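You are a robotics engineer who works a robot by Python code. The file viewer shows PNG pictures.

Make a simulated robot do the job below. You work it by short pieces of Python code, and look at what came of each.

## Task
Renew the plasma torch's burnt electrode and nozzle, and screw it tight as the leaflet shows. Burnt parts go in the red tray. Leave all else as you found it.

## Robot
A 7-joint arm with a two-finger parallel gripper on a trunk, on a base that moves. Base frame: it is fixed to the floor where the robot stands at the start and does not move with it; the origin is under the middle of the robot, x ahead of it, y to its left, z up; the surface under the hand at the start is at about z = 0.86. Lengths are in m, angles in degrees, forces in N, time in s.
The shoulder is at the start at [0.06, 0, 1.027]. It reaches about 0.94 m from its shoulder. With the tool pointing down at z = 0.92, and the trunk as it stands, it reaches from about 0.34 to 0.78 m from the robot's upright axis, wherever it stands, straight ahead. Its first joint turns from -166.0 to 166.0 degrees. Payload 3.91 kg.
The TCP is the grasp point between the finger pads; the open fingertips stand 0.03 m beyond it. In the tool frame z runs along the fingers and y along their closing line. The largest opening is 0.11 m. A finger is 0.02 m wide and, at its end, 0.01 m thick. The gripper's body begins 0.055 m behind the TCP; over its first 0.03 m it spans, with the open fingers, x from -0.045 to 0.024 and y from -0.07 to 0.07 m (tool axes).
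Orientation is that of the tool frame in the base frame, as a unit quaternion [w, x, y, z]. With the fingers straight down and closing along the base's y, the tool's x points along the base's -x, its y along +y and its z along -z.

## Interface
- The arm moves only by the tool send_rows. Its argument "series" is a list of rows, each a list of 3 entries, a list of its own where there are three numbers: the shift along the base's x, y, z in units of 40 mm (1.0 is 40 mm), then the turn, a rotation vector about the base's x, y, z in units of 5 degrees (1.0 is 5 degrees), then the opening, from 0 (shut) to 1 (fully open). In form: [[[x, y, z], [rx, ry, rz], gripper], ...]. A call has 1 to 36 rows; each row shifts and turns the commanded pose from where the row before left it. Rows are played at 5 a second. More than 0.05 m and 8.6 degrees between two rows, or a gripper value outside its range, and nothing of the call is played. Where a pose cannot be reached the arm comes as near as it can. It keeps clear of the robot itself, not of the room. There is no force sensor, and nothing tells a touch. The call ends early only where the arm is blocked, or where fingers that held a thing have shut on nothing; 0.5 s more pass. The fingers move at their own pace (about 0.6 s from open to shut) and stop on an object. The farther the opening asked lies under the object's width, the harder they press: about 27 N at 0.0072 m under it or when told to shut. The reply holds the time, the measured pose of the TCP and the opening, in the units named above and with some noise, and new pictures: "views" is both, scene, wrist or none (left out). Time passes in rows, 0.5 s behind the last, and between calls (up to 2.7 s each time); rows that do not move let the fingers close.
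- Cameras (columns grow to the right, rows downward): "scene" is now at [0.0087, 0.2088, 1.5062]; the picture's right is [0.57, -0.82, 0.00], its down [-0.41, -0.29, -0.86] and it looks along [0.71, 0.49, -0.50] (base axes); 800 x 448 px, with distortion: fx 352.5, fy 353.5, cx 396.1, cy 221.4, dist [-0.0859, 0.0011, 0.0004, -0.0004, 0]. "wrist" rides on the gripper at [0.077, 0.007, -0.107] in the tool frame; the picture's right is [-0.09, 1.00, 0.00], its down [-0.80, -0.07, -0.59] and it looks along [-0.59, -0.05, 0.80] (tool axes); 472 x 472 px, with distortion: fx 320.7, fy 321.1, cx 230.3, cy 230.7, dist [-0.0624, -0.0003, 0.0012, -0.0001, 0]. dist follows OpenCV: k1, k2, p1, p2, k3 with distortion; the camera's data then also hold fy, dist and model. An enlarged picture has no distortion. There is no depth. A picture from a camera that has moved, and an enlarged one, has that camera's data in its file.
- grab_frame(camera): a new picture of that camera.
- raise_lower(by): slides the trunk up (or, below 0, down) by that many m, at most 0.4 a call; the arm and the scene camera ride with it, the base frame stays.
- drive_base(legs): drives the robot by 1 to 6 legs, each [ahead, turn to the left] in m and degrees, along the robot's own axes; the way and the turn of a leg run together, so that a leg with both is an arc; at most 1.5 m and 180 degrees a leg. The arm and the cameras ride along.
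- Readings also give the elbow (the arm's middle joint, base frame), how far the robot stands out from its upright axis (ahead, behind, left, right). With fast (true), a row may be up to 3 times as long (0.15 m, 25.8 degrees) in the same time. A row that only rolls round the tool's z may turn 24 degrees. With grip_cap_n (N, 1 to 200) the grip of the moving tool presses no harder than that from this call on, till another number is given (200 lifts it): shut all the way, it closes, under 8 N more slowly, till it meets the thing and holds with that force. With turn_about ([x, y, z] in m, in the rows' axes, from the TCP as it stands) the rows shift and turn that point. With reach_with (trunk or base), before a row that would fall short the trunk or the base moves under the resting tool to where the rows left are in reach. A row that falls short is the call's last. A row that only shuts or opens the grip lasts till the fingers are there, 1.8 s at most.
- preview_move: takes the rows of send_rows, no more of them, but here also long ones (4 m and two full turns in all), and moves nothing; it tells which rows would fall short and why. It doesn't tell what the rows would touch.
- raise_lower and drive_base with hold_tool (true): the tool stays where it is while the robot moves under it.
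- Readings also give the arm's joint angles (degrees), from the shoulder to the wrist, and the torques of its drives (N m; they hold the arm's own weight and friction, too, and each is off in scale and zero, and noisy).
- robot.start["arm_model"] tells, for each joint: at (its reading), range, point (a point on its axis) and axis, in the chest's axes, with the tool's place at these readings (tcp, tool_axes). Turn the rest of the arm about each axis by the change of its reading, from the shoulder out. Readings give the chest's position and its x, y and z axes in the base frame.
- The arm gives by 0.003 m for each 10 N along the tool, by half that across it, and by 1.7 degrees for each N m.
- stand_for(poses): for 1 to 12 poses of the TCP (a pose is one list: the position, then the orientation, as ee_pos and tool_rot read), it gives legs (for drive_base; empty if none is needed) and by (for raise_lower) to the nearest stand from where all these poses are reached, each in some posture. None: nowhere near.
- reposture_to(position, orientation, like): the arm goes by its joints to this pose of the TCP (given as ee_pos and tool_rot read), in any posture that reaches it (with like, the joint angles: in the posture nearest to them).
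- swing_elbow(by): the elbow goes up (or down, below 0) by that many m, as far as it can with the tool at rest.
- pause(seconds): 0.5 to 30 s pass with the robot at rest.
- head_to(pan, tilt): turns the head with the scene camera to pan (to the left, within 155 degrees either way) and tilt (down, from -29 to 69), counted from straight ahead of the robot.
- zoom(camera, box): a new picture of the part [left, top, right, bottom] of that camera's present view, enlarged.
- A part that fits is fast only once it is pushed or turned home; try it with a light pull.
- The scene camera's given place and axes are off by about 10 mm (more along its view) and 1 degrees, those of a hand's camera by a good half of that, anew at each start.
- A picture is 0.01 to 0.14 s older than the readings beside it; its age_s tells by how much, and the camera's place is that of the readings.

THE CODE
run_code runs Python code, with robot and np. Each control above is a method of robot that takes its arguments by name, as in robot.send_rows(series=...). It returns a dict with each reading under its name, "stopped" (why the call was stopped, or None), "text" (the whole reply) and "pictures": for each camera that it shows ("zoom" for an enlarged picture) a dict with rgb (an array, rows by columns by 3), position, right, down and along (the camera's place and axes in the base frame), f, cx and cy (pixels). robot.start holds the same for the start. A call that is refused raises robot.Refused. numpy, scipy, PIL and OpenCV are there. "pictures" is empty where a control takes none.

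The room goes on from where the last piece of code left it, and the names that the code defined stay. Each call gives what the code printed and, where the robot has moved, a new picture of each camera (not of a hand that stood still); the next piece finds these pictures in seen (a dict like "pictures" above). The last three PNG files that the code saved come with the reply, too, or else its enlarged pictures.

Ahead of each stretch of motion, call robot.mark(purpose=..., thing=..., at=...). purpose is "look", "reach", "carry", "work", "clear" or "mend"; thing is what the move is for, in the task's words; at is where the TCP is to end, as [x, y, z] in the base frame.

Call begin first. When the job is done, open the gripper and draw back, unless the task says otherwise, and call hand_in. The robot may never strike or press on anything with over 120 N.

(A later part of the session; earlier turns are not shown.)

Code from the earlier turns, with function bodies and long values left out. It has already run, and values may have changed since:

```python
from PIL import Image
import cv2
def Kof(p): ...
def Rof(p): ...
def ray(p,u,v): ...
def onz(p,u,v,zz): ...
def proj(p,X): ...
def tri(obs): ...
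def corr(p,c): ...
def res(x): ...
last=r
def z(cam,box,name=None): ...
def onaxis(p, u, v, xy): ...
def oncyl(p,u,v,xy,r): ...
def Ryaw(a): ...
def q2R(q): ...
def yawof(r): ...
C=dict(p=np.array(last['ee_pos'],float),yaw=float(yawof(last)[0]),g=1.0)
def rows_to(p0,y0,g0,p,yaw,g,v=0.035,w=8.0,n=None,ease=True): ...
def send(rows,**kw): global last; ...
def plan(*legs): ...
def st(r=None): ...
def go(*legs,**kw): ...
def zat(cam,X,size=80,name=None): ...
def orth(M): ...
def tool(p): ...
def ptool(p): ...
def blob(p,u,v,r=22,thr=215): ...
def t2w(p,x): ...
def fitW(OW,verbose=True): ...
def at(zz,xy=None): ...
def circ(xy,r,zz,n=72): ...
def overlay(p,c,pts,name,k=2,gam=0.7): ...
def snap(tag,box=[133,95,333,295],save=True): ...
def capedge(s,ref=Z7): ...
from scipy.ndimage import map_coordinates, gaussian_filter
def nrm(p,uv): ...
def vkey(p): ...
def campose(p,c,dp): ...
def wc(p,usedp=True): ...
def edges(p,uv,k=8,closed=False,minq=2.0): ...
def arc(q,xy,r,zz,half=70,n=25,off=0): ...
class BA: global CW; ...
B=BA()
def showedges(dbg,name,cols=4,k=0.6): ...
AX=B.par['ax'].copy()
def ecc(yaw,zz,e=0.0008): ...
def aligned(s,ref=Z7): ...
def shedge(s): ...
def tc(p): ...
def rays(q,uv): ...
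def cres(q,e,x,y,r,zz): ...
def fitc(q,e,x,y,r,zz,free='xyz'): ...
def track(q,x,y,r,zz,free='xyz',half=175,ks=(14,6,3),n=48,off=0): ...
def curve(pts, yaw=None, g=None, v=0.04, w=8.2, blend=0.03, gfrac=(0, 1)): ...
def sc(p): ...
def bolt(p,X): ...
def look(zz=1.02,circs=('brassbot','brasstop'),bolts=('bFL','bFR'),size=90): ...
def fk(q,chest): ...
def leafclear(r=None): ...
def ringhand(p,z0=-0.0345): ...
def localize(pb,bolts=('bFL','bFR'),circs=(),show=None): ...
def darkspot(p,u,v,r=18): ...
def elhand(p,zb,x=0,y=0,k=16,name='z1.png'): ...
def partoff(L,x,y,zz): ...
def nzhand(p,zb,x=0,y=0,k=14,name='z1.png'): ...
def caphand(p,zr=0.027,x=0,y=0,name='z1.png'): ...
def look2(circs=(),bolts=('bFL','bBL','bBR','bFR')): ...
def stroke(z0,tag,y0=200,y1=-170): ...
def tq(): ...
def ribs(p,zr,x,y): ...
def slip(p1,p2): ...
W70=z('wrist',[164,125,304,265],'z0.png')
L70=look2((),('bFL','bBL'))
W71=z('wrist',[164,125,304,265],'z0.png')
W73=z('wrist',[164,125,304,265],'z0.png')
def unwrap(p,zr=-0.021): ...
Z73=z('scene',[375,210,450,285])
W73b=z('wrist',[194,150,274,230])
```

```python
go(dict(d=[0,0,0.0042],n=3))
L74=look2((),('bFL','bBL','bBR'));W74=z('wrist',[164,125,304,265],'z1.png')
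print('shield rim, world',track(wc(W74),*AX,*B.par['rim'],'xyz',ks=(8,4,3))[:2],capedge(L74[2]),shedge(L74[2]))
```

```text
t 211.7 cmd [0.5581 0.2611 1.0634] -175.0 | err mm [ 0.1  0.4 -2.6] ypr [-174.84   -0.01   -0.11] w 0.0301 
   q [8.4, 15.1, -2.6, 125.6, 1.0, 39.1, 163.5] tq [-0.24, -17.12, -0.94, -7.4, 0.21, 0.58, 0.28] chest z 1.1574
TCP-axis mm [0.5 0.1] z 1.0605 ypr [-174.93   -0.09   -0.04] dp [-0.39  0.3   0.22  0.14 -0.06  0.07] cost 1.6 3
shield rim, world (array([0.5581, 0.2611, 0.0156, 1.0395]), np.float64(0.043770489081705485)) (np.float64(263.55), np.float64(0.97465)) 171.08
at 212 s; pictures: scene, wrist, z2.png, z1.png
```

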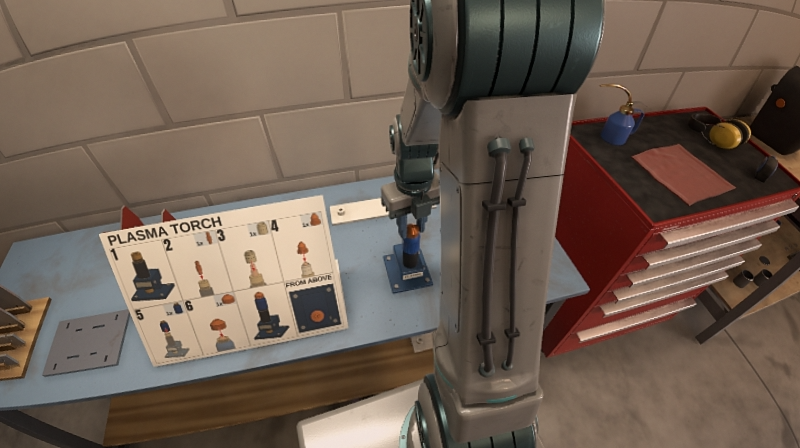

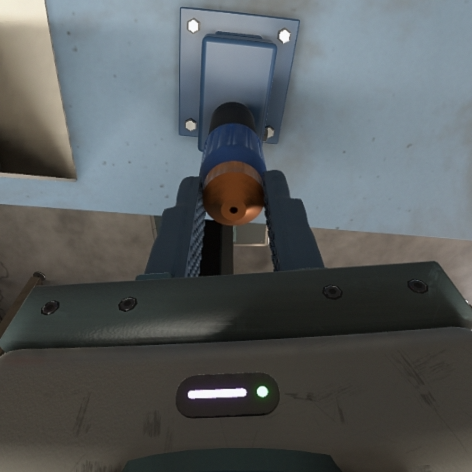

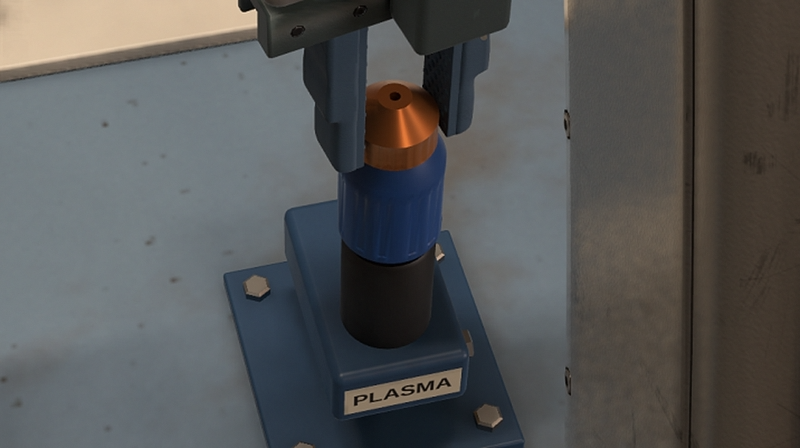

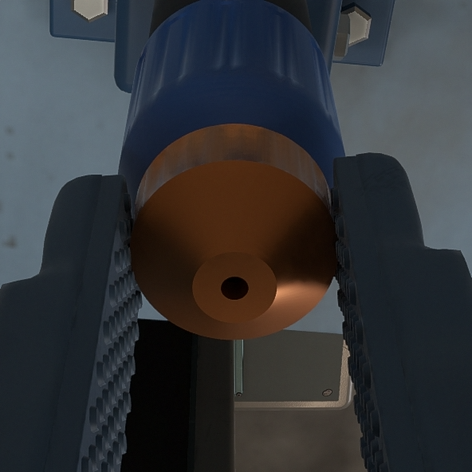

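```python
robot.mark(purpose='clear',thing='plasma torch',at=[0.57,0.235,1.29])
go(dict(g=0.55,n=1))
send(curve([at(1.16),[0.57,0.235,1.29]],yaw=0,g=1.0,gfrac=(0,0.5)));st()
F1=zat('wrist',[0.805,0.60,0.875],90,'z1.png')
F2=zat('wrist',at(1.045),60,'z2.png')
F3=z('scene',[320,185,450,295],'z3.png')
```

```text
t 212.4 cmd [0.5581 0.2611 1.0634] -175.0 | err mm [0.4 1.1 2.6] ypr [-175.41   -0.12   -0.11] w 0.06 
   q [8.3, 14.7, -2.7, 125.5, 1.0, 39.8, 164.0] tq [0.05, -12.92, -1.09, -6.07, -0.05, 0.05, 0.03] chest z 1.1577
t 217.1 cmd [0.57  0.235 1.29 ] 0.0 | err mm [0.  1.1 1.5] ypr [-0.11 -0.11 -0.11] w 0.1102 
   q [23.6, 2.5, 10.0, 100.0, -0.6, 77.4, -13.2] tq [-0.45, -10.72, -0.13, -7.81, -0.22, 0.06, 0.05] chest z 1.157
at 217 s; pictures: scene, wrist, z1.png, z2.png, z3.png
```

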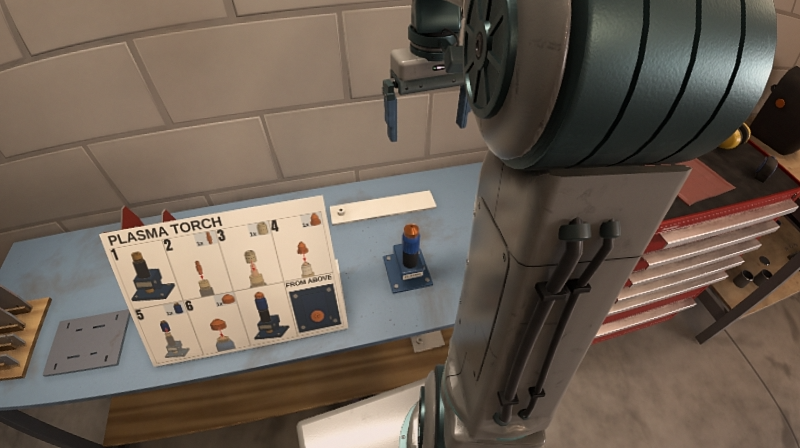

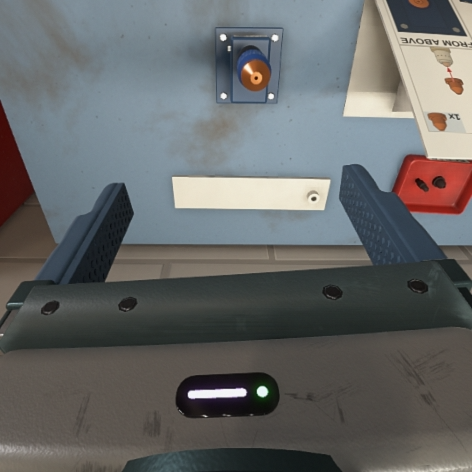

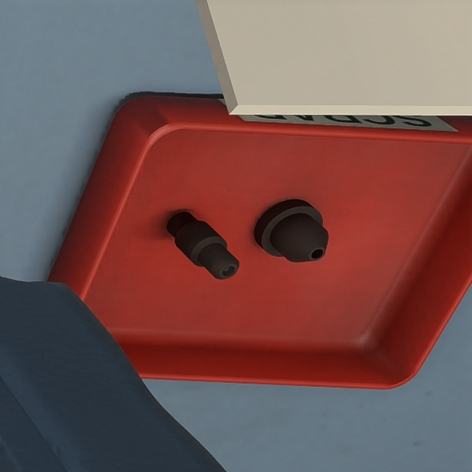

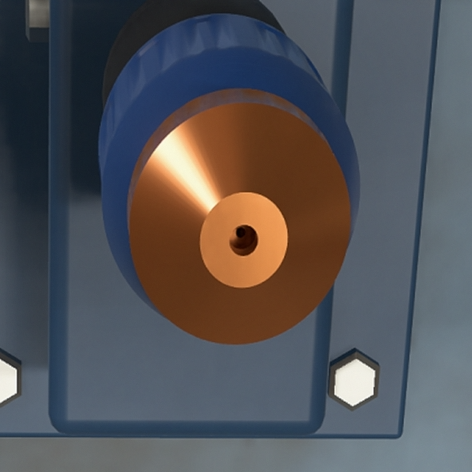

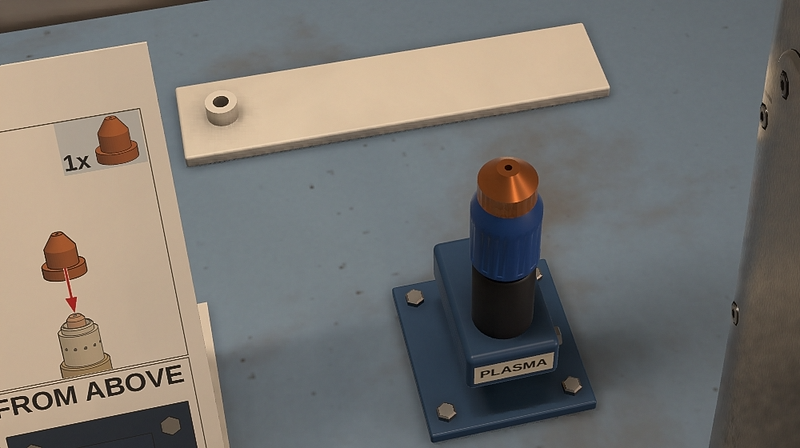

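Request:
hand_in()

```text
Handed in.
```

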